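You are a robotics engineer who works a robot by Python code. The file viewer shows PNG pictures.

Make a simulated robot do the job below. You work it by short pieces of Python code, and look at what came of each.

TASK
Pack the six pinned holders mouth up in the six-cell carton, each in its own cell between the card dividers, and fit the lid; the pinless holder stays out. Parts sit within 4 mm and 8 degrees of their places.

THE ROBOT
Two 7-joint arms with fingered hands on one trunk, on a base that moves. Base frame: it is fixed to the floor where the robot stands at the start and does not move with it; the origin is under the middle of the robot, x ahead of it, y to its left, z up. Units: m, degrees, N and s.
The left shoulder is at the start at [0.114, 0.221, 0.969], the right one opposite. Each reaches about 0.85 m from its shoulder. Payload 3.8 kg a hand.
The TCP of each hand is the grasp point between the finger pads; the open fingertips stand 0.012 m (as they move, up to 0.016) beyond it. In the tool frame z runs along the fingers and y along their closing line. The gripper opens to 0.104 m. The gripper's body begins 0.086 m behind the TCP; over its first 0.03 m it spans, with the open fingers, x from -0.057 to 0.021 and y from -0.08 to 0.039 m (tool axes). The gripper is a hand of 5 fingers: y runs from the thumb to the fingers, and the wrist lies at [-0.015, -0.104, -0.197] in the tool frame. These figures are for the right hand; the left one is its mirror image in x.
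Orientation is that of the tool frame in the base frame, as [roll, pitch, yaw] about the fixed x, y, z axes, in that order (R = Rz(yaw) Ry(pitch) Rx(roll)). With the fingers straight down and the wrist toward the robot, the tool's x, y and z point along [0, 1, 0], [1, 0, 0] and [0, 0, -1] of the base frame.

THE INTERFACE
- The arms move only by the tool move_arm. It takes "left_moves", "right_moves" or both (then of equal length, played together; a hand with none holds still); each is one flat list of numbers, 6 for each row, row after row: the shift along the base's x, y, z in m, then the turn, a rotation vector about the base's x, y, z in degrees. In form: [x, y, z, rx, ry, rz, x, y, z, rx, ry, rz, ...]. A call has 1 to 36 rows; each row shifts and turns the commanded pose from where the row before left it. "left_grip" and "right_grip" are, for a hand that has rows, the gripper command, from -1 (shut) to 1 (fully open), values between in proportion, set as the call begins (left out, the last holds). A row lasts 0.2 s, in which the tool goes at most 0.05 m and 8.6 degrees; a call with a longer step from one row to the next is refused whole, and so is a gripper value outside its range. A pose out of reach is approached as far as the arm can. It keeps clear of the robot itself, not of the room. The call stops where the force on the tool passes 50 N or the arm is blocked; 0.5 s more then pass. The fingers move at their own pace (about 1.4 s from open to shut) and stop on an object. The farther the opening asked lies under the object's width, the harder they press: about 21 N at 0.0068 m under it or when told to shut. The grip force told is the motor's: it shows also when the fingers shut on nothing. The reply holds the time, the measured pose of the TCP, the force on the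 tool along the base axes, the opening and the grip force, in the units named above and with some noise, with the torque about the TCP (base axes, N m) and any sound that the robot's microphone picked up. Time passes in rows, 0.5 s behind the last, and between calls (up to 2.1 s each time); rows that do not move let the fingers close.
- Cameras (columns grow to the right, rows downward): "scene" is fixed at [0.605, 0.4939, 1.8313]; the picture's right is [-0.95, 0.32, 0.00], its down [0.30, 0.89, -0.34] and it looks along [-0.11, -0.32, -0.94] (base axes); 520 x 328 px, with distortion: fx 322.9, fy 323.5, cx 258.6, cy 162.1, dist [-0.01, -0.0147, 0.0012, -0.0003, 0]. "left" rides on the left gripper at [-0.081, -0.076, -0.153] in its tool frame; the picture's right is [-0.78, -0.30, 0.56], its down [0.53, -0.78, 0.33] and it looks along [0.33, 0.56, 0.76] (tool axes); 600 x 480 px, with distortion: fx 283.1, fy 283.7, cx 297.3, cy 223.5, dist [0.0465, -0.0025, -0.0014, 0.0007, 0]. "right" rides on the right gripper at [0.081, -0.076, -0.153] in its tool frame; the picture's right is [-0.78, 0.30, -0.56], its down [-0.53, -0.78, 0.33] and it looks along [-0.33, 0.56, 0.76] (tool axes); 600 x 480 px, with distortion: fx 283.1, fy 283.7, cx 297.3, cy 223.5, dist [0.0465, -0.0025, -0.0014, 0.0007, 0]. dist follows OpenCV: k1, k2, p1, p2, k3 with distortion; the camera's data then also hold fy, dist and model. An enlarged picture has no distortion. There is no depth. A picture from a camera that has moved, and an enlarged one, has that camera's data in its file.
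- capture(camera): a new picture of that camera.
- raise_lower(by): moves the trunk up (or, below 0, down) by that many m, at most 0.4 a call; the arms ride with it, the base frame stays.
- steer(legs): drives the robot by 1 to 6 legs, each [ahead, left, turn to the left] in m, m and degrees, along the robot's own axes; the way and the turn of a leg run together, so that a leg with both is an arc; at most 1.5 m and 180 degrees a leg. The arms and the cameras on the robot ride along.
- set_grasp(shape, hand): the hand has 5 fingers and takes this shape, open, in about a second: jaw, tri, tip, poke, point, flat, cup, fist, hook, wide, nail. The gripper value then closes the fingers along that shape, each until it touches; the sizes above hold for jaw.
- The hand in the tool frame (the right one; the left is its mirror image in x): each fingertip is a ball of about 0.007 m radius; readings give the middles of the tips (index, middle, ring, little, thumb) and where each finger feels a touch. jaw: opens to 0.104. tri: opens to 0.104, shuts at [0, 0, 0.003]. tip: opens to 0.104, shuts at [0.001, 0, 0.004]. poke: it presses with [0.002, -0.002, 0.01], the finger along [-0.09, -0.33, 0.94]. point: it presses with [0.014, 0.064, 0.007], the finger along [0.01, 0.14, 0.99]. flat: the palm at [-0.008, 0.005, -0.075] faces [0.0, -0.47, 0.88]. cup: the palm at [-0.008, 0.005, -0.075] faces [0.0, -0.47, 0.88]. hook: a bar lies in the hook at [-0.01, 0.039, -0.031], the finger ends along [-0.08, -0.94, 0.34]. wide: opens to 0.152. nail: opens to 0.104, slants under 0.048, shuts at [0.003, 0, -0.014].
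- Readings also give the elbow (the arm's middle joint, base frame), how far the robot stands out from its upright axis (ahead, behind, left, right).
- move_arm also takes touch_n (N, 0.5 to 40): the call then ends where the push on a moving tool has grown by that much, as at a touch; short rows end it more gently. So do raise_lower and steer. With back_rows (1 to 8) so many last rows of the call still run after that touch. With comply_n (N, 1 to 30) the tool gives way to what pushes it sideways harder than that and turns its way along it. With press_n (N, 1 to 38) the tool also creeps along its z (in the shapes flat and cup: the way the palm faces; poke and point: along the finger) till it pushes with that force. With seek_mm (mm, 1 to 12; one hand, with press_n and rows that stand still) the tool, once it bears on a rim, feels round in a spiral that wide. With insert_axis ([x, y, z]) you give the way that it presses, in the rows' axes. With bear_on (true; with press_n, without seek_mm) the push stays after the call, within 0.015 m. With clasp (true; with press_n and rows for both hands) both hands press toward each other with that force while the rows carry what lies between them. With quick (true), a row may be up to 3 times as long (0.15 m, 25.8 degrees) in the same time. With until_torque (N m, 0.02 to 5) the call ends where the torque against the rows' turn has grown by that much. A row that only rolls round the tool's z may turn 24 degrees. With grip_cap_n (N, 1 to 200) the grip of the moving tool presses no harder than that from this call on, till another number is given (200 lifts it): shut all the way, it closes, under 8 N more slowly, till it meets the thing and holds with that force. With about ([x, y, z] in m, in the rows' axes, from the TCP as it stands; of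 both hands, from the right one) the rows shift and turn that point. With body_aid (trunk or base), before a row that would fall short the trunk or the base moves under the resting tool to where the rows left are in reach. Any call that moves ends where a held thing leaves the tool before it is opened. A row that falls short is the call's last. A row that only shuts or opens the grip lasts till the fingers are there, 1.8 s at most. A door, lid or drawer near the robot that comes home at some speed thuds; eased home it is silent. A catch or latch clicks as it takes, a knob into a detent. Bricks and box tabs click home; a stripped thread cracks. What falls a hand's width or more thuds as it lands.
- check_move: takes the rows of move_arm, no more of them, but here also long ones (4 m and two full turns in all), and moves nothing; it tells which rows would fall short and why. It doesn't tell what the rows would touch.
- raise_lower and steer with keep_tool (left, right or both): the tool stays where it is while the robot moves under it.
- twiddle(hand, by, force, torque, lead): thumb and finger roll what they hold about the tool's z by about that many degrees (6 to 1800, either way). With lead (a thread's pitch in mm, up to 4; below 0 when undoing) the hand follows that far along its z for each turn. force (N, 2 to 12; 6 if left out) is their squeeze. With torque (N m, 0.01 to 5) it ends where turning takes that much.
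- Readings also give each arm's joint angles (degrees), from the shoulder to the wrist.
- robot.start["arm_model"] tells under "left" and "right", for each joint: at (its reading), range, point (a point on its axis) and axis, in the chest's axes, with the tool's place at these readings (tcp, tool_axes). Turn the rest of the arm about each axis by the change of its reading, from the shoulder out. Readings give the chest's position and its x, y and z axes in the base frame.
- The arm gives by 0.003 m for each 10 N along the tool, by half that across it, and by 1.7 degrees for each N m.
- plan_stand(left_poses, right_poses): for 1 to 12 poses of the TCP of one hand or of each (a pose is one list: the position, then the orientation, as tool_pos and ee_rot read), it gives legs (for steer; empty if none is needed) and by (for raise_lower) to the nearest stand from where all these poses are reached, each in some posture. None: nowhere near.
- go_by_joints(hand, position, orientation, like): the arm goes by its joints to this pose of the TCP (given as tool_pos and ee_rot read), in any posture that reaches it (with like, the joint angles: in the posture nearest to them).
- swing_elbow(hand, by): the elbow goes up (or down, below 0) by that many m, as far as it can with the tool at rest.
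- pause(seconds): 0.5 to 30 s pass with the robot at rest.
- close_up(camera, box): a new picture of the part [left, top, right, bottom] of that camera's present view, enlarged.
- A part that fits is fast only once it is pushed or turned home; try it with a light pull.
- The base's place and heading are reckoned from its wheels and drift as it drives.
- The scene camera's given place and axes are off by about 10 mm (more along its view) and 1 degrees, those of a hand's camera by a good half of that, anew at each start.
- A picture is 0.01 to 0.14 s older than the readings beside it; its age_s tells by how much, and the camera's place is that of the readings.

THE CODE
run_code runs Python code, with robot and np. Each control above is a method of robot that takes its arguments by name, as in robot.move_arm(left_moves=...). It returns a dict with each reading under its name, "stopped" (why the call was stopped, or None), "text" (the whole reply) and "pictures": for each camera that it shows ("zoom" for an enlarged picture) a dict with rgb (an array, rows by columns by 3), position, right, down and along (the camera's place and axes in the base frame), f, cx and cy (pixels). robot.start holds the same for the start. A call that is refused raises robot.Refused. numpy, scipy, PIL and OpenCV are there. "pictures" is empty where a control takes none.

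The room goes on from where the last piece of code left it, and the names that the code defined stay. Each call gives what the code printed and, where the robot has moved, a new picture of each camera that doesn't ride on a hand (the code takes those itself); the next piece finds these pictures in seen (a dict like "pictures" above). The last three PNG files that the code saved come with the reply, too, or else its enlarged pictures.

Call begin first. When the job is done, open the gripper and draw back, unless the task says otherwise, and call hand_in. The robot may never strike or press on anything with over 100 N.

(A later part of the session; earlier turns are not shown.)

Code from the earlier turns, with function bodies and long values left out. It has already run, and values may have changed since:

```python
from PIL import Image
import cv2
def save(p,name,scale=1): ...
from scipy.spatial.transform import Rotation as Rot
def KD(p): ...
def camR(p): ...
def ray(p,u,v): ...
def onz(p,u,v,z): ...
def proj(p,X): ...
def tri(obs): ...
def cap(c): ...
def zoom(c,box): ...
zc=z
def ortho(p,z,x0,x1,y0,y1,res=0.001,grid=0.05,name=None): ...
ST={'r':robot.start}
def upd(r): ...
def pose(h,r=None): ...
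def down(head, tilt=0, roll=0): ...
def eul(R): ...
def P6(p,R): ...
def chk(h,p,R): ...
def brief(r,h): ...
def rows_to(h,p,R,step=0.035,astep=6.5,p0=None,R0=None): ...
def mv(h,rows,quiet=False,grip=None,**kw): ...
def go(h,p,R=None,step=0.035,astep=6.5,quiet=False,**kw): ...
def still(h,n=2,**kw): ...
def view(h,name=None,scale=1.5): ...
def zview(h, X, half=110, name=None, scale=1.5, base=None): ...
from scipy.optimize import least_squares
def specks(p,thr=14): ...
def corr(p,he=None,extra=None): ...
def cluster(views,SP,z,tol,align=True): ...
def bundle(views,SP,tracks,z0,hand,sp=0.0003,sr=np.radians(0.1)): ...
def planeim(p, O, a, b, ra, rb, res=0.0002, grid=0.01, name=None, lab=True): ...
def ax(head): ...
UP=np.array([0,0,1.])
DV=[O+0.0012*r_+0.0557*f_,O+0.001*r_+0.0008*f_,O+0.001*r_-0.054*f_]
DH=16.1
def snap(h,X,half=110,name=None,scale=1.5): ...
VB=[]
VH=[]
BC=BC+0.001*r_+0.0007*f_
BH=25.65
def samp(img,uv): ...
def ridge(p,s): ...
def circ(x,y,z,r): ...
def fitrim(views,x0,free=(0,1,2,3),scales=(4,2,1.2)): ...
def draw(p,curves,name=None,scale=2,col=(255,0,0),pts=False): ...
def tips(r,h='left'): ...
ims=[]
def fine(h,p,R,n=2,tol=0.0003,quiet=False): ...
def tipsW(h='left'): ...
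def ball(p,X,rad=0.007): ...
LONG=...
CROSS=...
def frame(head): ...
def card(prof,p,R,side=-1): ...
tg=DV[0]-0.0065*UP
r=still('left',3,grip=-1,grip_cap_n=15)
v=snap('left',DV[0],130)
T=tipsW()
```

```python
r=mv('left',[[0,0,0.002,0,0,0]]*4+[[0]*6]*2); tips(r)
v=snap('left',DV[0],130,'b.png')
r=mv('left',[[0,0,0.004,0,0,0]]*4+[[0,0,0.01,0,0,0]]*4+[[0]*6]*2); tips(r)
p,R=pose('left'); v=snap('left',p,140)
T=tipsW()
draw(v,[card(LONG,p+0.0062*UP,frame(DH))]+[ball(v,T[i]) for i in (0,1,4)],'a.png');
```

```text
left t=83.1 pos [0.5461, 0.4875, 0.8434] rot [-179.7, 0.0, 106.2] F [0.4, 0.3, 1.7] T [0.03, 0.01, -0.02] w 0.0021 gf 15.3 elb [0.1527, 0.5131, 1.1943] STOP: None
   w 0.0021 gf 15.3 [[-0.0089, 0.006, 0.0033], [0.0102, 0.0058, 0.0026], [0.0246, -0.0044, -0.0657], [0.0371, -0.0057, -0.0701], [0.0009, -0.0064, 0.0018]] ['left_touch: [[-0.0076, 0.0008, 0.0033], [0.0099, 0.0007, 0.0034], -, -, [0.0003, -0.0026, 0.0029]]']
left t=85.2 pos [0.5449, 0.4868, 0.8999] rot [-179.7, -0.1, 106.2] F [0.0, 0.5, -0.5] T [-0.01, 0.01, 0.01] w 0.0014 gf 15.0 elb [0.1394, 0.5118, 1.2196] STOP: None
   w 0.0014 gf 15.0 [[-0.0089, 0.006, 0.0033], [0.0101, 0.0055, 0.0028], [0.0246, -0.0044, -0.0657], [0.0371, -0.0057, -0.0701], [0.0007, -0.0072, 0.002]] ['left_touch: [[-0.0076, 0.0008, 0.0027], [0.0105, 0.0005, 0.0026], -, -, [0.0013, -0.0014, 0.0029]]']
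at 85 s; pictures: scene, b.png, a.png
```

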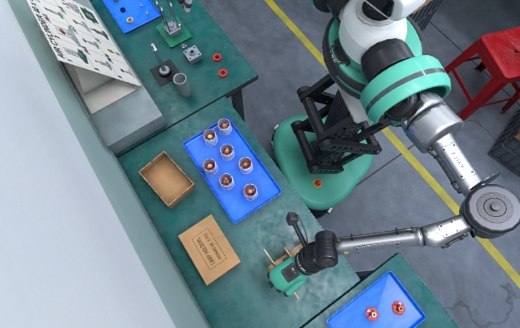

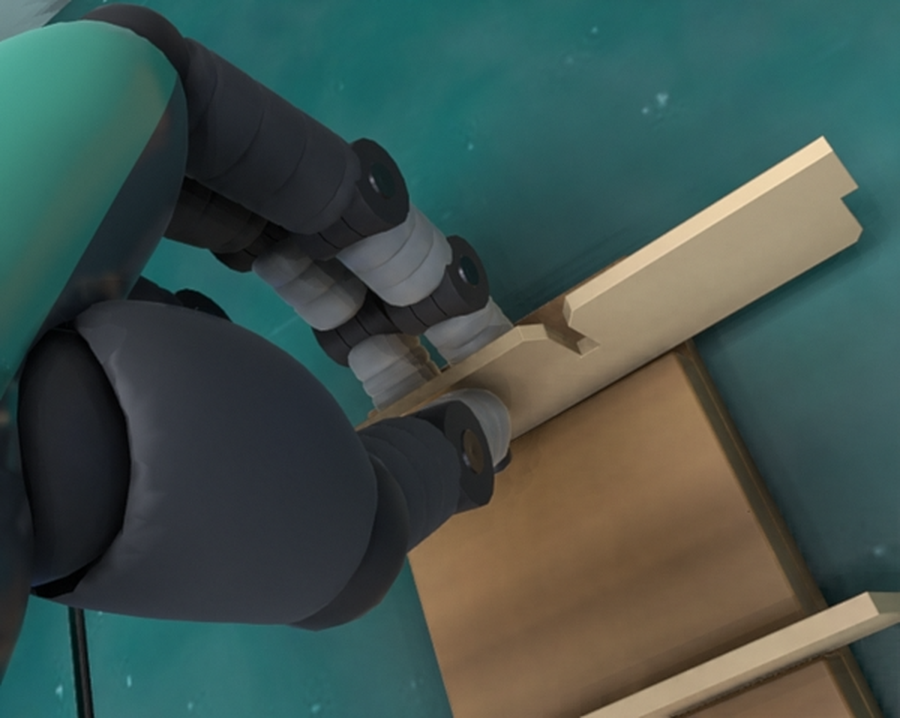

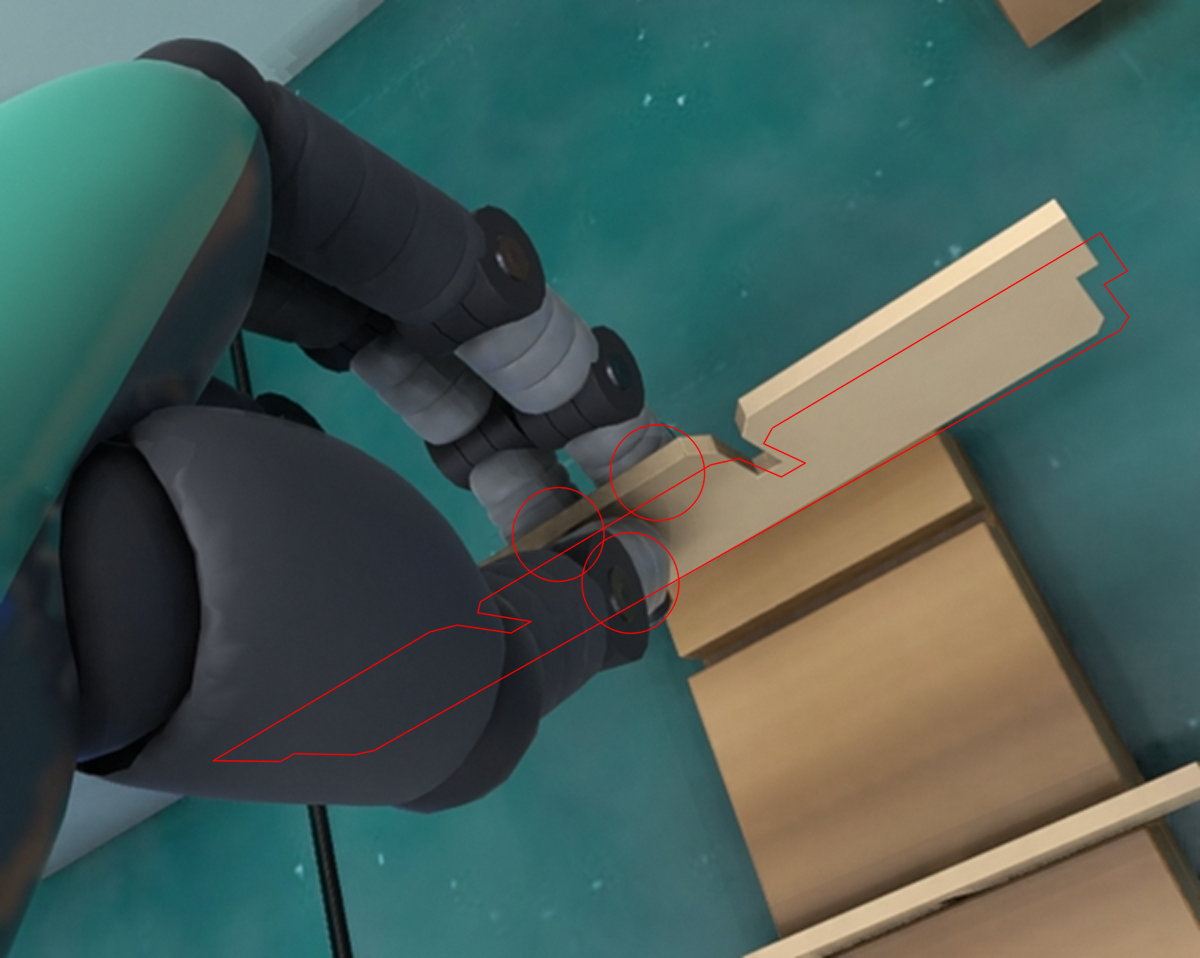

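```python
def bil(img,uv):
    return cv2.remap(img,uv[...,0].astype('f4'),uv[...,1].astype('f4'),cv2.INTER_LINEAR,borderMode=cv2.BORDER_REPLICATE)
def sample_edges(segs,ds=0.0015,margin=0.0007):
    P=[];D=[]
    for a,b in segs:
        a=np.array(a,float);b=np.array(b,float);L=np.linalg.norm(b-a)
        if L<2*margin: continue
        n=max(1,int((L-2*margin)/ds)); t=(margin+(np.arange(n)+0.5)*(L-2*margin)/n)/L
        P.append(a+np.outer(t,b-a)); D.append(np.tile((b-a)/L,(n,1)))
    return np.vstack(P),np.vstack(D)
def card_segs(prof,camo):
    side=-1 if camo[1]<0 else 1; segs=[]
    area=0.5*np.sum(prof[:-1,0]*prof[1:,1]-prof[1:,0]*prof[:-1,1])
    for a,b in zip(prof[:-1],prof[1:]):
        segs.append(([a[0],side*0.0015,a[1]],[b[0],side*0.0015,b[1]]))
        d=b-a; n=np.array([d[1],-d[0]])*np.sign(area); n/=np.linalg.norm(n); w=np.array([camo[0],camo[2]])-(a+b)/2
        outer=(abs(a[1])<1e-6 and abs(b[1])<1e-6) or min(abs(a[0]),abs(b[0]))>0.045
        if outer and n@w/np.linalg.norm(camo)>0.15: segs.append(([a[0],-side*0.0015,a[1]],[b[0],-side*0.0015,b[1]]))
    return segs
def is_card(c): return (c[...,0]>c[...,2]*1.12)&(c[...,0]>c[...,1]*1.0)&(c[...,0]>50)
def measure(v,Pw,Dw,rng,colfn=is_card,gmin=2.0):
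    if '_f' not in v: v['_f']=cv2.GaussianBlur(v['rgb'].astype('f4'),(0,0),0.8)
    uv=proj(v,Pw); t=proj(v,Pw+Dw*1e-4)-uv; t/=np.linalg.norm(t,axis=1)[:,None]+1e-12; n=np.c_[-t[:,1],t[:,0]]
    H,W=v['rgb'].shape[:2]
    s=np.arange(-rng-3,rng+3.01,0.5)
    prof=sum(bil(v['_f'],uv[:,None]+n[:,None]*s[None,:,None]+k*t[:,None]) for k in (-1.5,0,1.5))/3
    g=np.linalg.norm(prof[:,2:]-prof[:,:-2],axis=2); s2=s[1:-1]
    loc=np.zeros_like(g,bool); loc[:,1:-1]=(g[:,1:-1]>=g[:,:-2])&(g[:,1:-1]>g[:,2:])
    sc=np.where(loc&(abs(s2)<=rng)[None]&(g>gmin),np.sqrt(g)*np.exp(-(s2/(0.8*rng))**2)[None],0)
    k=sc.argmax(1); i=np.arange(len(k)); k=np.clip(k,3,len(s2)-4)
    den=g[i,k-1]-2*g[i,k]+g[i,k+1]; off=s2[k]+0.25*(g[i,k-1]-g[i,k+1])/np.where(abs(den)>1e-6,den,-1e9)
    ok=(sc.max(1)>0)&(uv[:,0]>4)&(uv[:,0]<W-5)&(uv[:,1]>4)&(uv[:,1]<H-5)
    if colfn is not None: ok&=colfn(prof[i,np.clip(k+1-4,0,len(s)-1)])|colfn(prof[i,np.clip(k+1+4,0,len(s)-1)])
    return uv+n*off[:,None],n,ok
def fitmodel(views,segfn,p,R,rngs=(7,4,2.5),prior=None,free=(0,1,2,3,4,5),colfn=is_card,keep=None,verbose=True):
    free=list(free)
    for rng in rngs:
        M=[]
        for v in views:
            P,D=sample_edges(segfn(R.inv().apply(v['position']-p)))
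            q,n,ok=measure(v,p+R.apply(P),R.apply(D),rng,colfn)
            if keep is not None: ok&=keep(v,P,p+R.apply(P))
            M.append((v,P[ok],q[ok],n[ok]))
        def st(d):
            x=np.zeros(6); x[free]=d; return p+R.apply(x[:3])*1e-3,R*Rot.from_rotvec(x[3:],degrees=True)
        def f(d):
            p2,R2=st(d); res=[((proj(v,p2+R2.apply(P))-q)*n).sum(1)/0.5 for v,P,q,n in M if len(P)]
            res.append(d*0.1)
            if prior: res.append(np.repeat(prior(p2,R2),9)/3)
            return np.concatenate(res)
        s=least_squares(f,np.zeros(len(free)),loss='cauchy',f_scale=1.5+rng/4)
        p,R=st(s.x)
    if verbose: print('  fit n',[len(m[1]) for m in M],'med px %.2f'%(np.median(abs(s.fun))*0.5),'sd',np.sqrt(np.diag(np.linalg.inv(s.jac.T@s.jac))).round(2))
    return p,R
def segsW(segfn,v,p,R): return [p+R.apply(np.array(s,float)) for s in segfn(R.inv().apply(v['position']-p))]
def pnp(v,Pm,uv,p,R,prior=None):
    Pm=np.array(Pm,float); uv=np.array(uv,float)
    def st(x): return p+R.apply(x[:3])*1e-3,R*Rot.from_rotvec(x[3:],degrees=True)
    def f(x):
        p2,R2=st(x); res=[(proj(v,p2+R2.apply(Pm))-uv).ravel(),x*0.05]
        if prior: res.append(prior(p2,R2))
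        return np.concatenate(res)
    s=least_squares(f,np.zeros(6)); return st(s.x)
def tipprior(h='left',sd=0.0007):
    T=tipsW(h); m=((T[0]+T[1])/2+T[4])/2
    return lambda p,R: np.array([R.inv().apply(m-p)[1]/sd])
def rel(p,R,p0,R0): return np.r_[R0.inv().apply(p-p0)*1e3,(R0.inv()*R).as_rotvec(degrees=True)].round(2)
longsegs=lambda c:card_segs(LONG,c); crosssegs=lambda c:card_segs(CROSS,c)
pt,Rt=pose('left')
Pm=np.array([[79.3,-1.5,0],[79.3,1.5,0],[79.3,-1.5,-14.7],[76,-1.5,-14.7],[76,-1.5,-29.5],[74,-1.5,-32.5],[31.2,-1.5,0],[31.2,1.5,0]])*1e-3
uv=(np.array([[1066,216],[1055,200],[1098,263],[1075,277],[1104,318],[1097,333],[747,417],[740,401]])+0.5)/2-0.5
pc,Rc=pnp(v,Pm,uv,pt+0.0062*UP,frame(DH),tipprior()); print(rel(pc,Rc,pt,frame(DH)))
kp=lambda v,P,W:P[:,0]>0.005
pc,Rc=fitmodel([v],longsegs,pc,Rc,keep=kp); print(rel(pc,Rc,pt,frame(DH)),tipprior()(pc,Rc))
pc,Rc=fitmodel([v],longsegs,pc,Rc,keep=kp,prior=tipprior()); print(rel(pc,Rc,pt,frame(DH)),tipprior()(pc,Rc))
draw(v,segsW(longsegs,v,pc,Rc),'a.png');
```

```text
[-2.01  0.86  8.84 -4.84  1.6   2.28]
  fit n [164] med px 0.17 sd [0.06 0.12 0.21 0.06 0.2  0.12]
[-2.17  1.7   8.09 -4.67  1.08  1.62] [-2.304]
  fit n [164] med px 0.16 sd [0.06 0.12 0.21 0.06 0.2  0.12]
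[-2.15  1.66  8.17 -4.67  1.13  1.64] [-2.2464]
at 85 s; pictures: a.png
```

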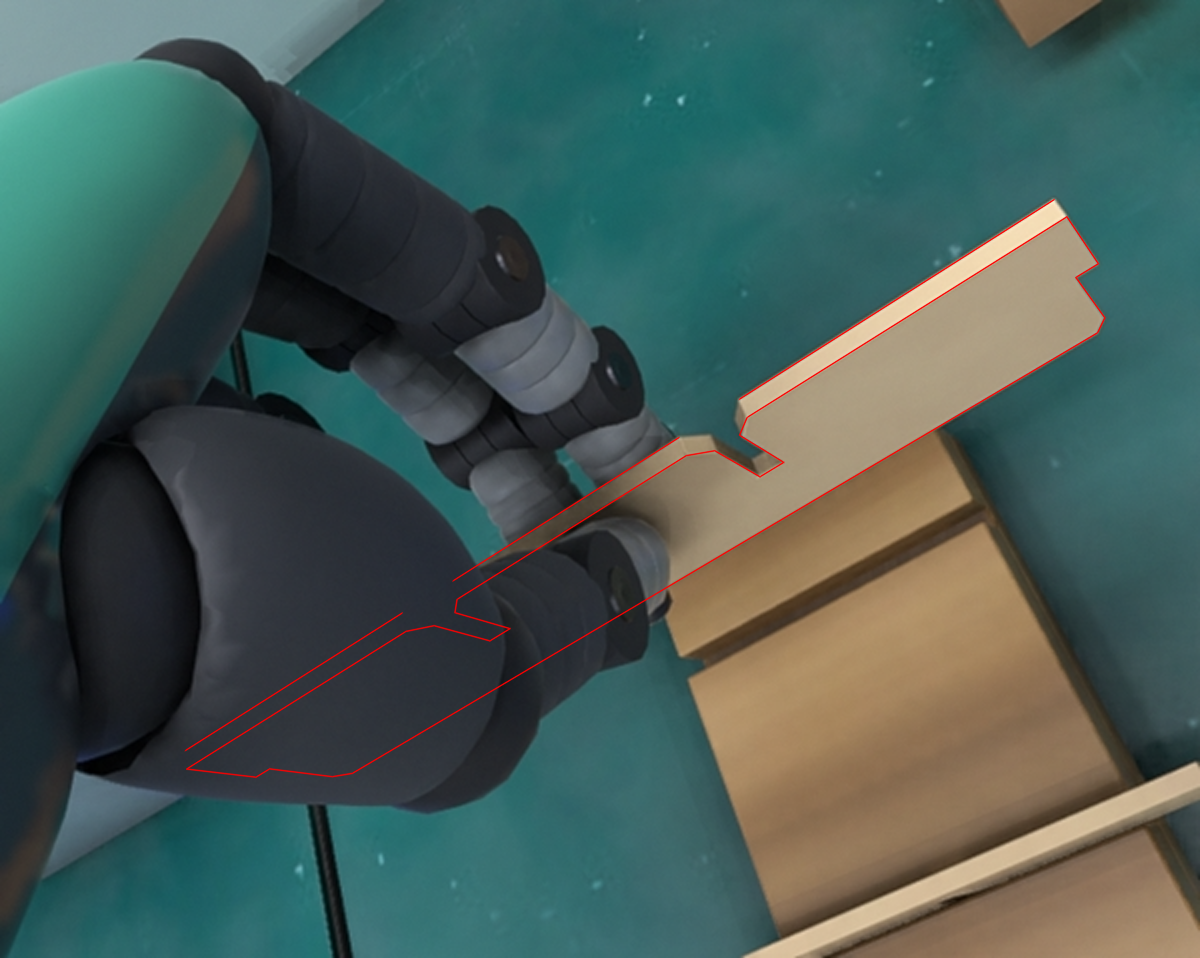

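```python
def inhand(pc,Rc,h='left'):
    pt,Rt=pose(h); return Rt.inv().apply(pc-pt),Rt.inv()*Rc
def tcp_for(G,pc,Rc):
    Rt=Rc*G[1].inv(); return pc-Rt.apply(G[0]),Rt
def obj_now(G,h='left'):
    pt,Rt=pose(h); return pt+Rt.apply(G[0]),Rt*G[1]
G=inhand(pc,Rc)
BD=dict(a=0.07975,b=0.0534,h=0.0355,t=0.003)
def occl(P,c,boxes):
    hid=np.zeros(len(P),bool); d=c-P
    for lo,hi in boxes:
        lo=np.array(lo)+2e-4; hi=np.array(hi)-2e-4
        with np.errstate(divide='ignore',invalid='ignore'):
            t0=(lo-P)/d; t1=(hi-P)/d
        tn=np.minimum(t0,t1).max(1); tf=np.maximum(t0,t1).min(1)
        hid|=(tn<tf)&(tf>0)&(tn<1)
    return hid
def boxwalls():
    a,b,h,t=BD['a'],BD['b'],BD['h'],BD['t']
    return [([-a,-b,-h],[a,-b+t,0]),([-a,b-t,-h],[a,b,0]),([-a,-b,-h],[-a+t,b,0]),([a-t,-b,-h],[a,b,0]),([-a,-b,-h],[a,b,-h+t])]
def boxsegs(c,top=False):
    a,b,h,t=BD['a'],BD['b'],BD['h'],BD['t']; S=[]
    for s in (-1,1):
        S+=[([-a,s*b,0],[a,s*b,0]),([-a+t,s*(b-t),0],[a-t,s*(b-t),0])]
        for u in (-1,1):
            S+=[([s*a,u*0.0052,0],[s*a,u*b,0]),([s*(a-t),u*0.0052,0],[s*(a-t),u*(b-t),0])]
        if top: continue
        if s*c[1]>b+0.015: S.append(([-a,s*b,-h],[a,s*b,-h]))
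        if s*c[0]>a+0.015: S.append(([s*a,-b,-h],[s*a,b,-h]))
        for u in (-1,1):
            if s*c[0]>a+0.01 or u*c[1]>b+0.01: S.append(([s*a,u*b,-h],[s*a,u*b,0]))
    return S
res=[]
for v_ in VB+VH[:2]:
    p1,R1=fitmodel([v_],boxsegs,BC,frame(BH),free=(0,1,2,5)); print(rel(p1,R1,BC,frame(BH)))
for da,db in [(0,0),(0.0002,0),(-0.0002,0),(0,0.0002),(0,-0.0002)]:
    BD['a']=0.07975+da; BD['b']=0.0534+db
    p1,R1=fitmodel(VB[1:2],boxsegs,BC,frame(BH)); print(da,db,rel(p1,R1,BC,frame(BH)))
BD['a']=0.07975; BD['b']=0.0534
p1,R1=fitmodel(VB[1:2],boxsegs,BC,frame(BH),free=(0,1,2,5)); draw(VB[1],segsW(boxsegs,VB[1],p1,R1),'a.png');
```

```text
fit n [435] med px 0.11 sd [0.01 0.02 0.05 0.02]
[ 0.26 -0.75  1.84  0.    0.    0.01]
  fit n [775] med px 0.28 sd [0.01 0.02 0.03 0.01]
[-0.15 -0.62  1.07  0.    0.    0.05]
  fit n [644] med px 0.31 sd [0.02 0.02 0.06 0.01]
[-0.92  0.17  1.62  0.    0.    0.1 ]
  fit n [559] med px 0.13 sd [0.02 0.01 0.05 0.01]
[0.98 0.34 1.3  0.   0.   0.04]
  fit n [535] med px 0.16 sd [0.03 0.04 0.1  0.03]
[ 0.2  -0.35  1.66  0.    0.    0.08]
  fit n [795] med px 0.23 sd [0.04 0.04 0.09 0.03]
[ 0.1  -0.42  1.25  0.    0.    0.07]
  fit n [775] med px 0.13 sd [0.02 0.02 0.05 0.03 0.04 0.01]
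0 0 [-0.1  -0.61  0.89  0.39  0.04  0.07]
  fit n [775] med px 0.20 sd [0.02 0.02 0.05 0.03 0.04 0.01]
0.0002 0 [ 0.07 -0.53  0.61  0.48  0.24  0.13]
  fit n [775] med px 0.16 sd [0.02 0.02 0.05 0.03 0.04 0.01]
-0.0002 0 [-0.27 -0.7   1.17  0.31 -0.16  0.01]
  fit n [775] med px 0.19 sd [0.02 0.02 0.05 0.03 0.04 0.01]
0 0.0002 [-0.09 -0.3   0.34  0.24 -0.24 -0.01]
  fit n [775] med px 0.23 sd [0.02 0.02 0.05 0.03 0.04 0.01]
0 -0.0002 [-0.11 -0.93  1.44  0.55  0.32  0.15]
  fit n [775] med px 0.28 sd [0.01 0.02 0.03 0.01]
at 85 s; pictures: a.png
```

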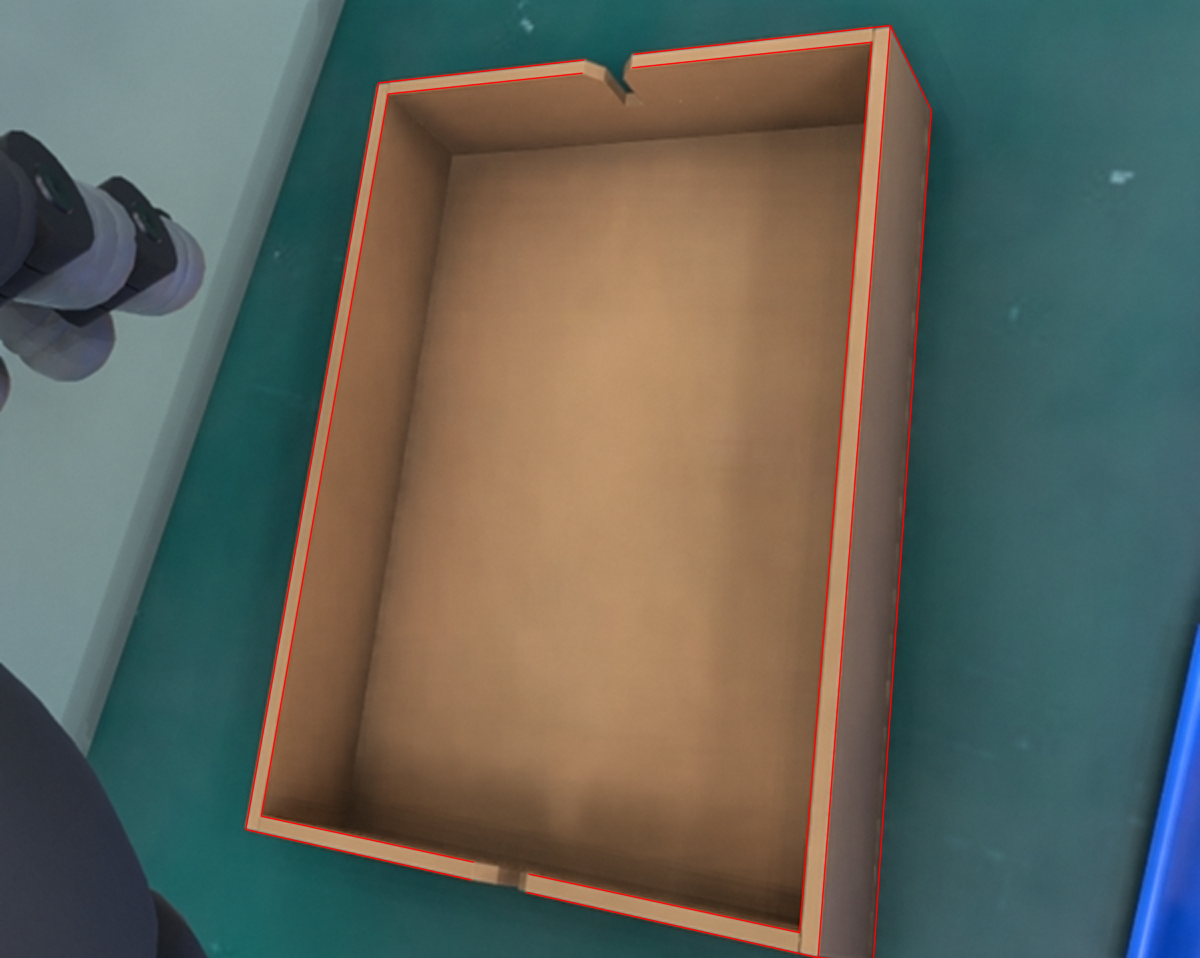

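```python
BC=BC+frame(BH).apply([0.0001,-0.0003,0.0012]); BH+=0.05; BR=frame(BH); print(BC,BH)
# scene camera offset from the carton
sv=zview('scene',BC,45); 
pk=np.array([[79.75,53.4,0],[-79.75,53.4,0],[-79.75,-53.4,0],[79.75,-53.4,0]])*1e-3
uvs=(np.array([(244,277),(505,576),(728,382),(468,96)])+0.5)/2-0.5
p1,R1=pnp(zc,pk,uvs,BC,BR); p1,R1=fitmodel([sv],boxsegs,p1,R1); print('scene says',rel(p1,R1,BC,BR)); SCB=(p1,R1)
p,R=tcp_for(G,BC+0.06*UP,BR)
print(chk('left',p,R))
go('left',[0.57,0.46,0.94],None,quiet=True)
go('left',[p[0]-0.03,p[1]+0.05,0.94],R,step=0.03,quiet=True)
go('left',p,R,step=0.02,quiet=True); fine('left',p,R); tips(ST['r'])
v=snap('left',BC+0.03*UP+BR.apply([0.02,0,0]),150)
pc,Rc=obj_now(G)
draw(v,segsW(longsegs,v,pc,Rc)+segsW(boxsegs,v,BC,BR),'a.png');
```

```text
[0.8008 0.0936 0.838 ] 25.7
  fit n [674] med px 0.12 sd [0.11 0.01 0.26 0.09 0.05 0.02]
scene says [-15.28  -3.33 -10.96  -0.     1.14  -0.87]
every row is in reach
left t=91.7 pos [0.8007, 0.0912, 0.89] rot [175.9, 0.9, 113.9] F [0.0, 0.1, 0.0] T [0.01, -0.02, 0.0] w 0.0015 gf 14.2 elb [0.4155, 0.2504, 1.066] STOP: None
   w 0.0015 gf 14.2 [[-0.0063, 0.0063, 0.0039], [0.0101, 0.0055, 0.0028], [0.0246, -0.0044, -0.0657], [0.0371, -0.0057, -0.0701], [0.0007, -0.0072, 0.002]] ['left_touch: [[-0.007, 0.0014, 0.0033], [0.01, 0.0002, 0.0034], -, -, [0.001, -0.0019, 0.0033]]']
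at 92 s; pictures: scene, a.png
```

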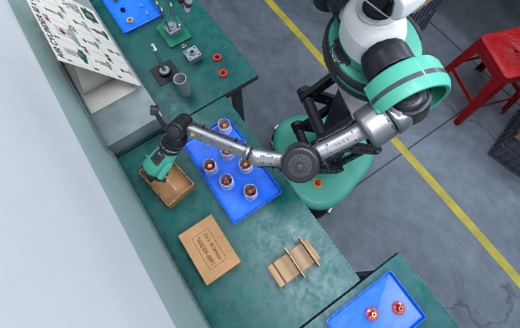

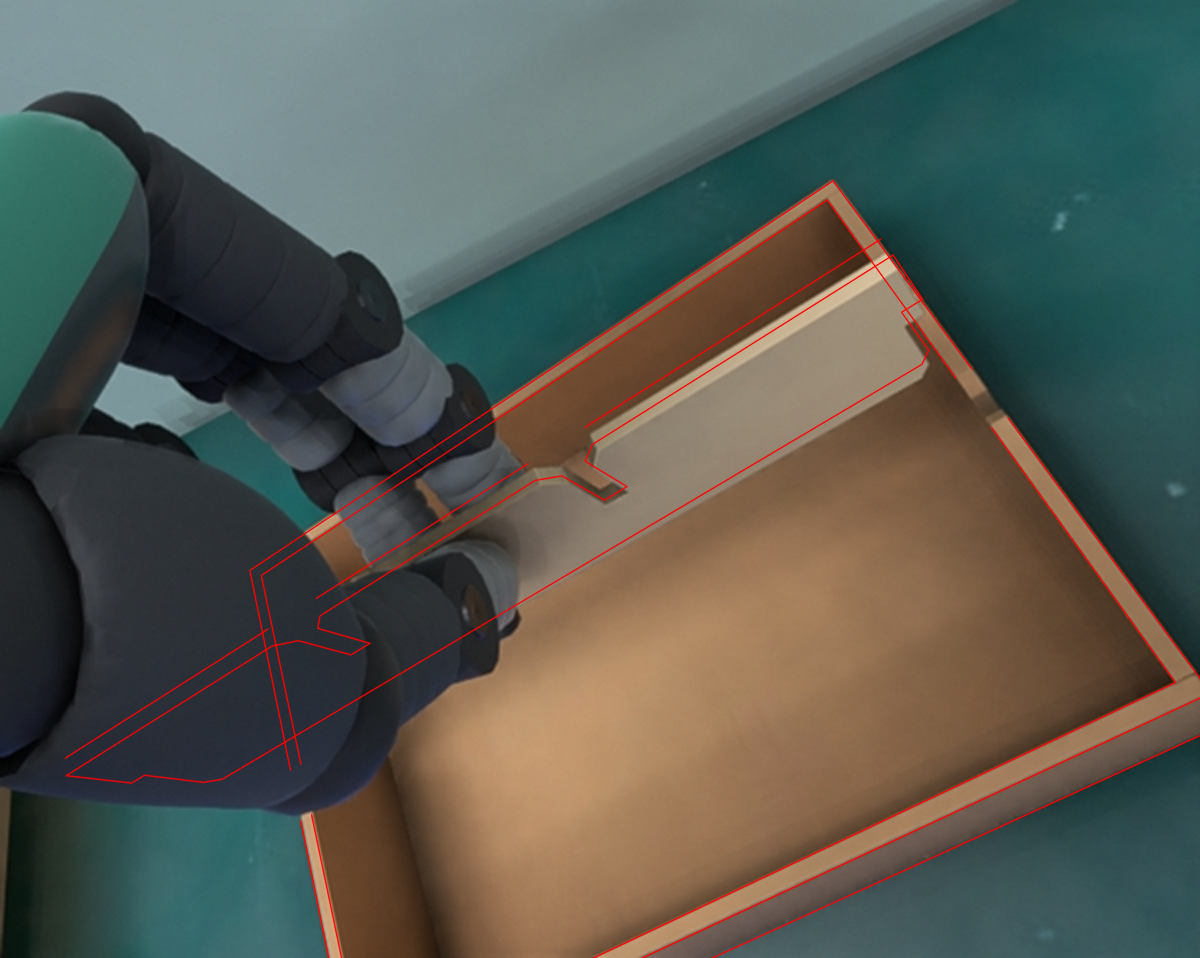

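```python
def align(v,pm,Rm,p,R):
    # move the camera so that the object seen at (pm,Rm) is at (p,R)
    D=R*Rm.inv(); q=dict(v); q['position']=p+D.apply(v['position']-pm)
    for k in ('right','down','along'): q[k]=D.apply(v[k])
    return q
def scene(X,half=45,name=None,scale=2): return align(corr(zview('scene',X,half,name,scale)),*SCB,*SCREF)
SCREF=(BC.copy(),BR)
pc,Rc=fitmodel([v],longsegs,pc,Rc,rngs=(10,7,4,2.5),keep=kp); print('card vs carton',rel(pc,Rc,BC,BR))
p1,R1=fitmodel([v],boxsegs,BC,BR); print('carton',rel(p1,R1,BC,BR))
sv=scene(BC+0.03*UP)
draw(v,segsW(longsegs,v,pc,Rc),'a.png');
draw(sv,segsW(longsegs,sv,pc,Rc)+segsW(boxsegs,sv,BC,BR),'b.png',2.5);
```

```text
fit n [164] med px 0.24 sd [0.08 0.16 0.29 0.07 0.25 0.14]
card vs carton [-0.27 -0.08 59.03 -0.23  1.78 -0.38]
  fit n [456] med px 0.17 sd [0.02 0.02 0.04 0.04 0.04 0.02]
carton [ 0.09  0.13  0.12  0.2  -0.19 -0.07]
at 92 s; pictures: a.png, b.png
```

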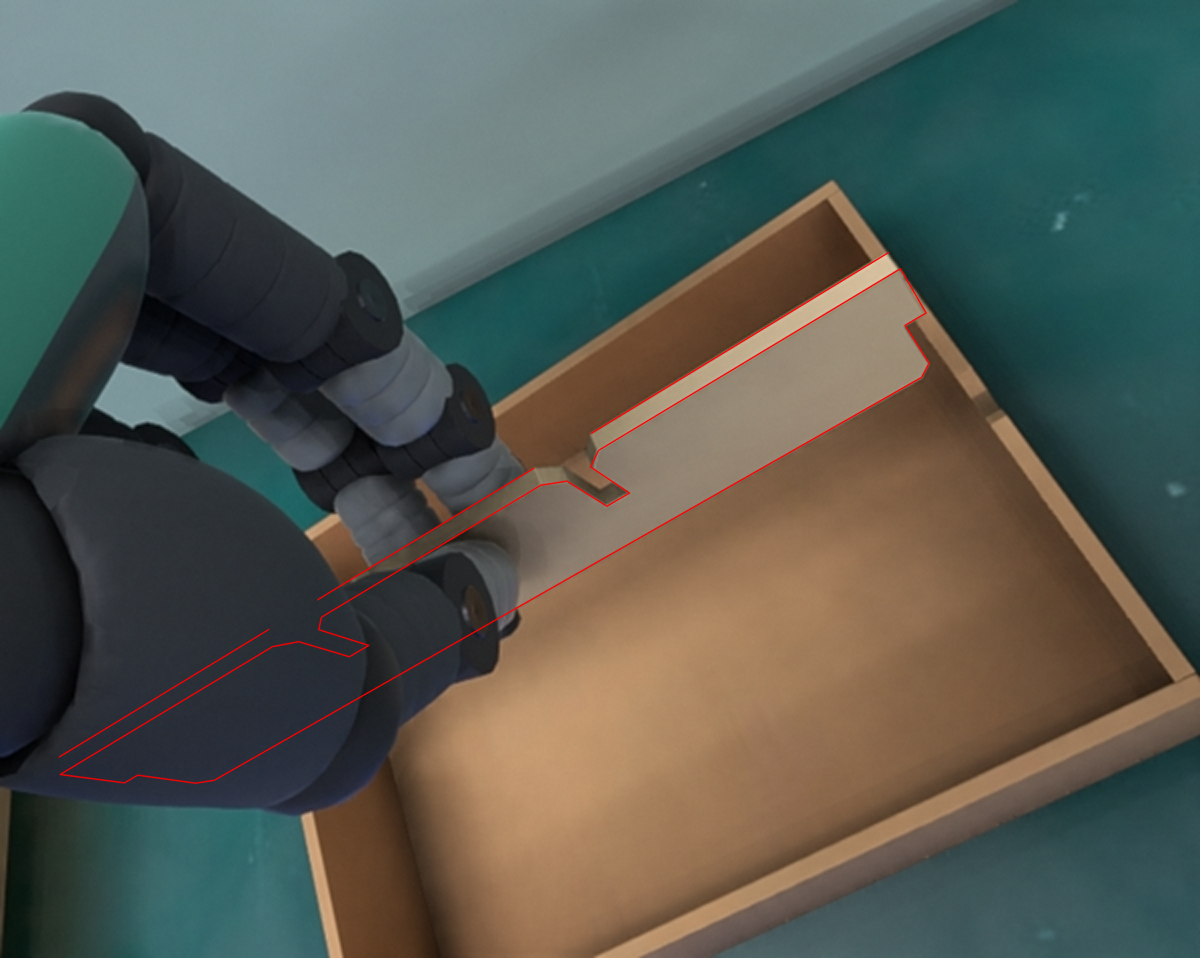

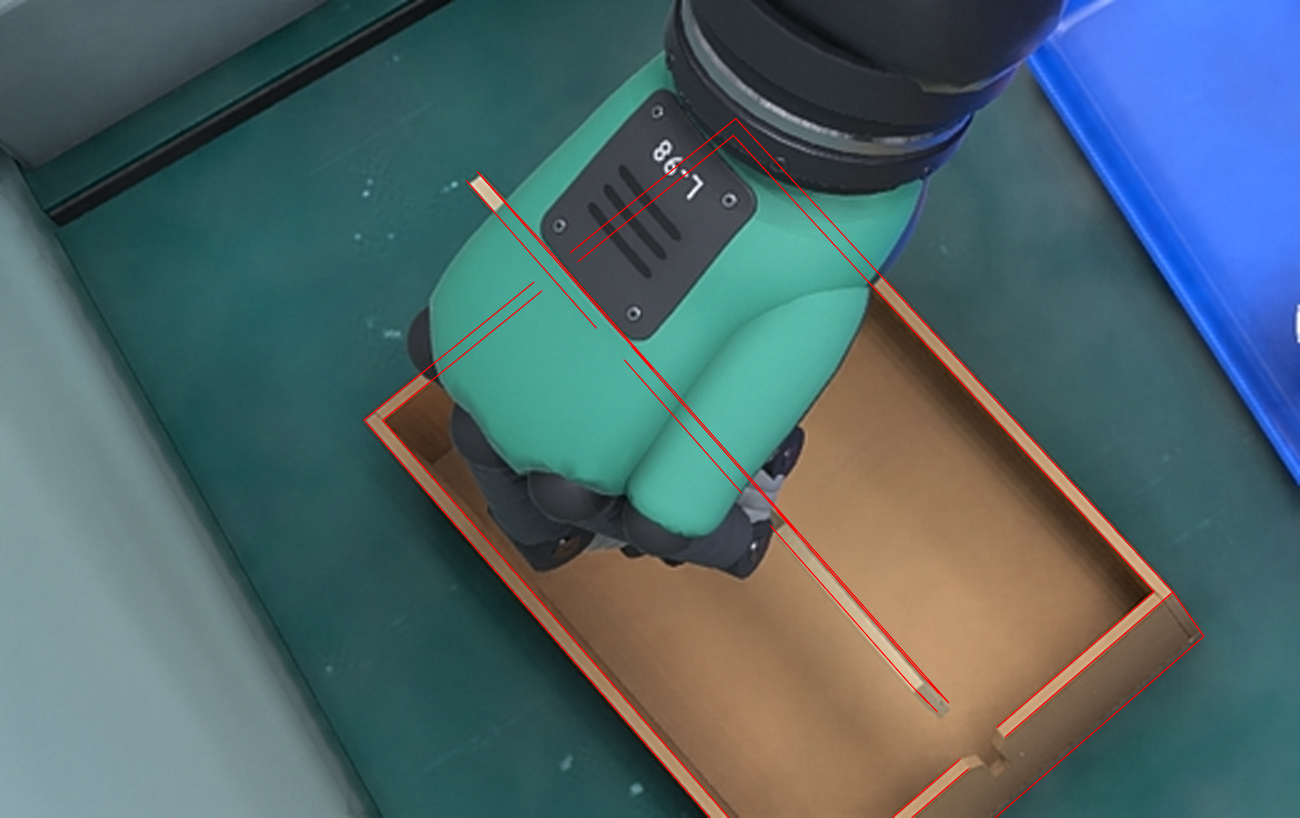

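```python
def kp2(v,P,W):
    if v.get('hand')=='left': return P[:,0]>0.005
    return ((P[:,0]<-0.033)|(P[:,0]>0.073))&(P[:,2]>-0.016)
def look_card(segfn,keepf,off=[0.02,0,0.0],half=150,use_scene=True,show=True,rngs=(8,5,2.5)):
    global G,v,sv
    pc,Rc=obj_now(G)
    v=snap('left',pc+Rc.apply(off)-0.02*UP,half); sv=scene(BC+0.02*UP)
    p1,R1=fitmodel([v],boxsegs,BC,BR,free=(0,1,2,5),verbose=False); p2,R2=fitmodel([sv],boxsegs,BC,BR,free=(0,1,5),verbose=False)
    print('carton moved (hand cam)',rel(p1,R1,BC,BR),'(scene)',rel(p2,R2,BC,BR))
    pa,Ra=fitmodel([v],segfn,pc,Rc,rngs=rngs,keep=keepf,verbose=False); print('card mono ',rel(pa,Ra,BC,BR))
    if use_scene:
        pa,Ra=fitmodel([v,sv],segfn,pa,Ra,rngs=(3,2),keep=keepf); print('card joint',rel(pa,Ra,BC,BR))
    G=inhand(pa,Ra)
    if show:
        draw(v,segsW(segfn,v,pa,Ra)+segsW(boxsegs,v,p1,R1),'a.png'); draw(sv,segsW(segfn,sv,pa,Ra),'b.png',2)
    return pa,Ra
pc,Rc=fitmodel([v,sv],longsegs,pc,Rc,rngs=(3,2),keep=kp2); print(rel(pc,Rc,BC,BR)); G=inhand(pc,Rc)
p,R=tcp_for(G,BC+0.038*UP,BR)
go('left',p,R,step=0.006,quiet=True,touch_n=3); fine('left',p,R)
pc,Rc=look_card(longsegs,kp2)
```

```text
fit n [164, 90] med px 0.22 sd [0.04 0.04 0.1  0.06 0.1  0.03]
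[-0.45  0.18 58.55 -0.26  1.32 -0.64]
left t=94.1 pos [0.7996, 0.0896, 0.8689] rot [175.4, 2.0, 114.3] F [-0.4, 0.5, 0.0] T [-0.03, -0.03, -0.02] w 0.0015 gf 14.9 elb [0.413, 0.2484, 1.058] STOP: None
carton moved (hand cam) [-0.08  0.74  0.06  0.    0.   -0.04] (scene) [ 0.05 -0.03  0.    0.    0.    0.05]
card mono  [ 0.96 -0.31 37.9   0.13  0.11 -0.19]
  fit n [164, 91] med px 0.21 sd [0.05 0.04 0.11 0.06 0.1  0.04]
card joint [ 1.09 -1.03 39.17  0.39  0.27 -0.1 ]
at 94 s; pictures: scene, a.png, b.png
```

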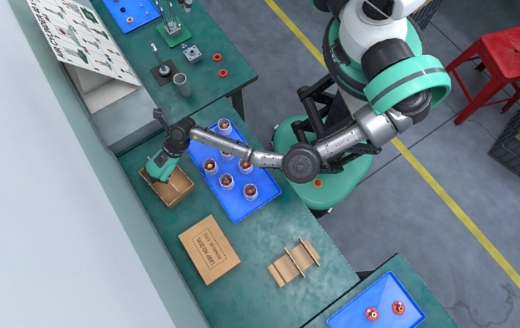

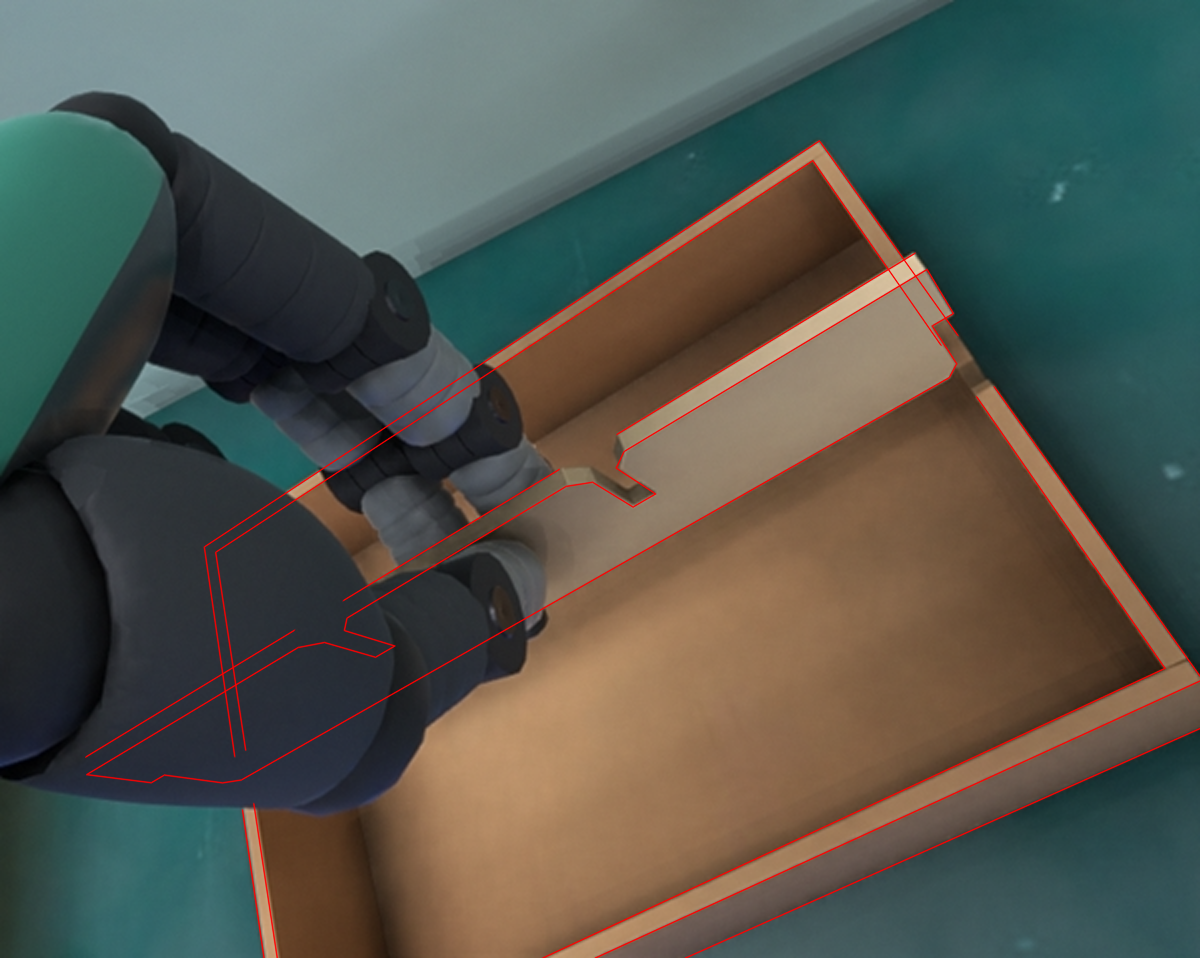

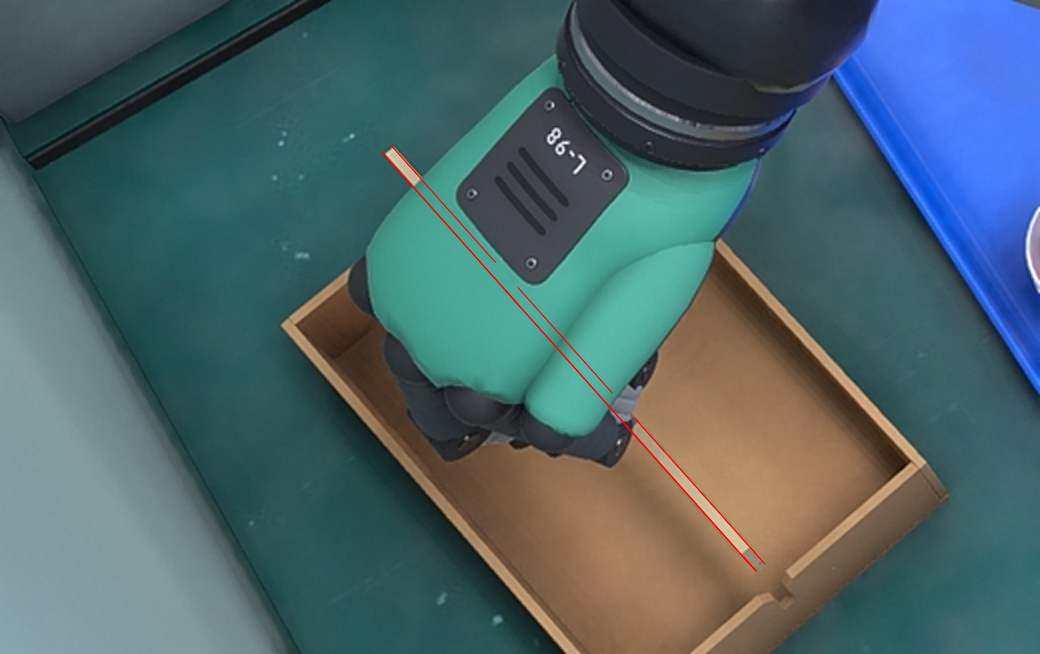

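```python
def look_card(segfn,keepf,off=[0.02,0,0.0],half=150,use_scene=True,show=True,rngs=(8,5,2.5),upd_box=True):
    # returns the card pose in the carton frame
    global G,v,sv,BC,BR,BH
    pc,Rc=obj_now(G)
    v=snap('left',pc+Rc.apply(off)-0.02*UP,half); sv=scene(BC+0.02*UP)
    p1,R1=fitmodel([v],boxsegs,BC,BR,rngs=(8,5,2.5),free=(0,1,2,5),verbose=False); p2,R2=fitmodel([sv],boxsegs,BC,BR,rngs=(4,2.5,2),free=(0,1,5),verbose=False)
    print('carton moved (hand cam)',rel(p1,R1,BC,BR),'(scene)',rel(p2,R2,BC,BR))
    sv=align(sv,p2,R2,p1,R1)
    pa,Ra=fitmodel([v],segfn,pc,Rc,rngs=rngs,keep=keepf,verbose=False); print('card mono ',rel(pa,Ra,p1,R1))
    if use_scene:
        pa,Ra=fitmodel([v,sv],segfn,pa,Ra,rngs=(3,2),keep=keepf); print('card joint',rel(pa,Ra,p1,R1))
    G=inhand(pa,Ra)
    if show:
        draw(v,segsW(segfn,v,pa,Ra)+segsW(boxsegs,v,p1,R1),'a.png'); save(sv,'b.png',2)
    if upd_box: BC,BR=p1,R1
    return pa,Ra
def move_obj(pc,Rc,step=0.003,**kw):
    p,R=tcp_for(G,pc,Rc); return mv('left',rows_to('left',p,R,step,2)+[[0]*6],**kw)
pc,Rc=look_card(longsegs,kp2,show=False)
move_obj(BC+0.035*UP,BR,touch_n=3)
r=move_obj(BC+0.019*UP,BR,touch_n=2.5); tips(r)
pc,Rc=look_card(longsegs,kp2)
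```

```text
carton moved (hand cam) [-0.07  0.75  0.06  0.    0.   -0.04] (scene) [ 0.04 -0.03  0.    0.    0.    0.05]
card mono  [ 1.03 -1.04 37.77  0.14  0.07 -0.15]
  fit n [164, 93] med px 0.16 sd [0.03 0.03 0.1  0.06 0.1  0.03]
card joint [ 1.03 -1.1  37.94  0.16 -0.01 -0.22]
left t=94.9 pos [0.8009, 0.0916, 0.8666] rot [175.5, 2.1, 114.9] F [0.1, 0.5, 0.3] T [-0.02, 0.04, 0.0] w 0.0015 gf 15.5 elb [0.4137, 0.2468, 1.0543] STOP: None
left t=96.7 pos [0.8012, 0.0903, 0.8498] rot [175.4, 2.1, 114.4] F [0.3, 0.1, -0.1] T [0.01, 0.0, 0.0] w 0.0015 gf 15.1 elb [0.4127, 0.2461, 1.052] STOP: None
   w 0.0015 gf 15.1 [[-0.0093, 0.004, 0.0027], [0.0107, 0.0065, 0.003], [0.0246, -0.0044, -0.0657], [0.0371, -0.0057, -0.0701], [0.0007, -0.0072, 0.002]] ['left_touch: [[-0.0078, -0.0002, 0.0036], [0.0098, 0.0008, 0.003], -, -, [0.0012, -0.0012, 0.0033]]']
carton moved (hand cam) [ 1.06 -1.15 -0.35  0.    0.    0.02] (scene) [ 0.79 -0.82  0.    0.    0.    0.07]
card mono  [-0.32  0.81 17.97 -0.76 -3.57 -0.36]
  fit n [67, 54] med px 0.78 sd [0.07 0.15 0.28 0.18 0.3  0.12]
card joint [-0.4   1.31 17.33 -1.55 -3.89 -0.69]
at 97 s; pictures: scene, a.png, b.png
```

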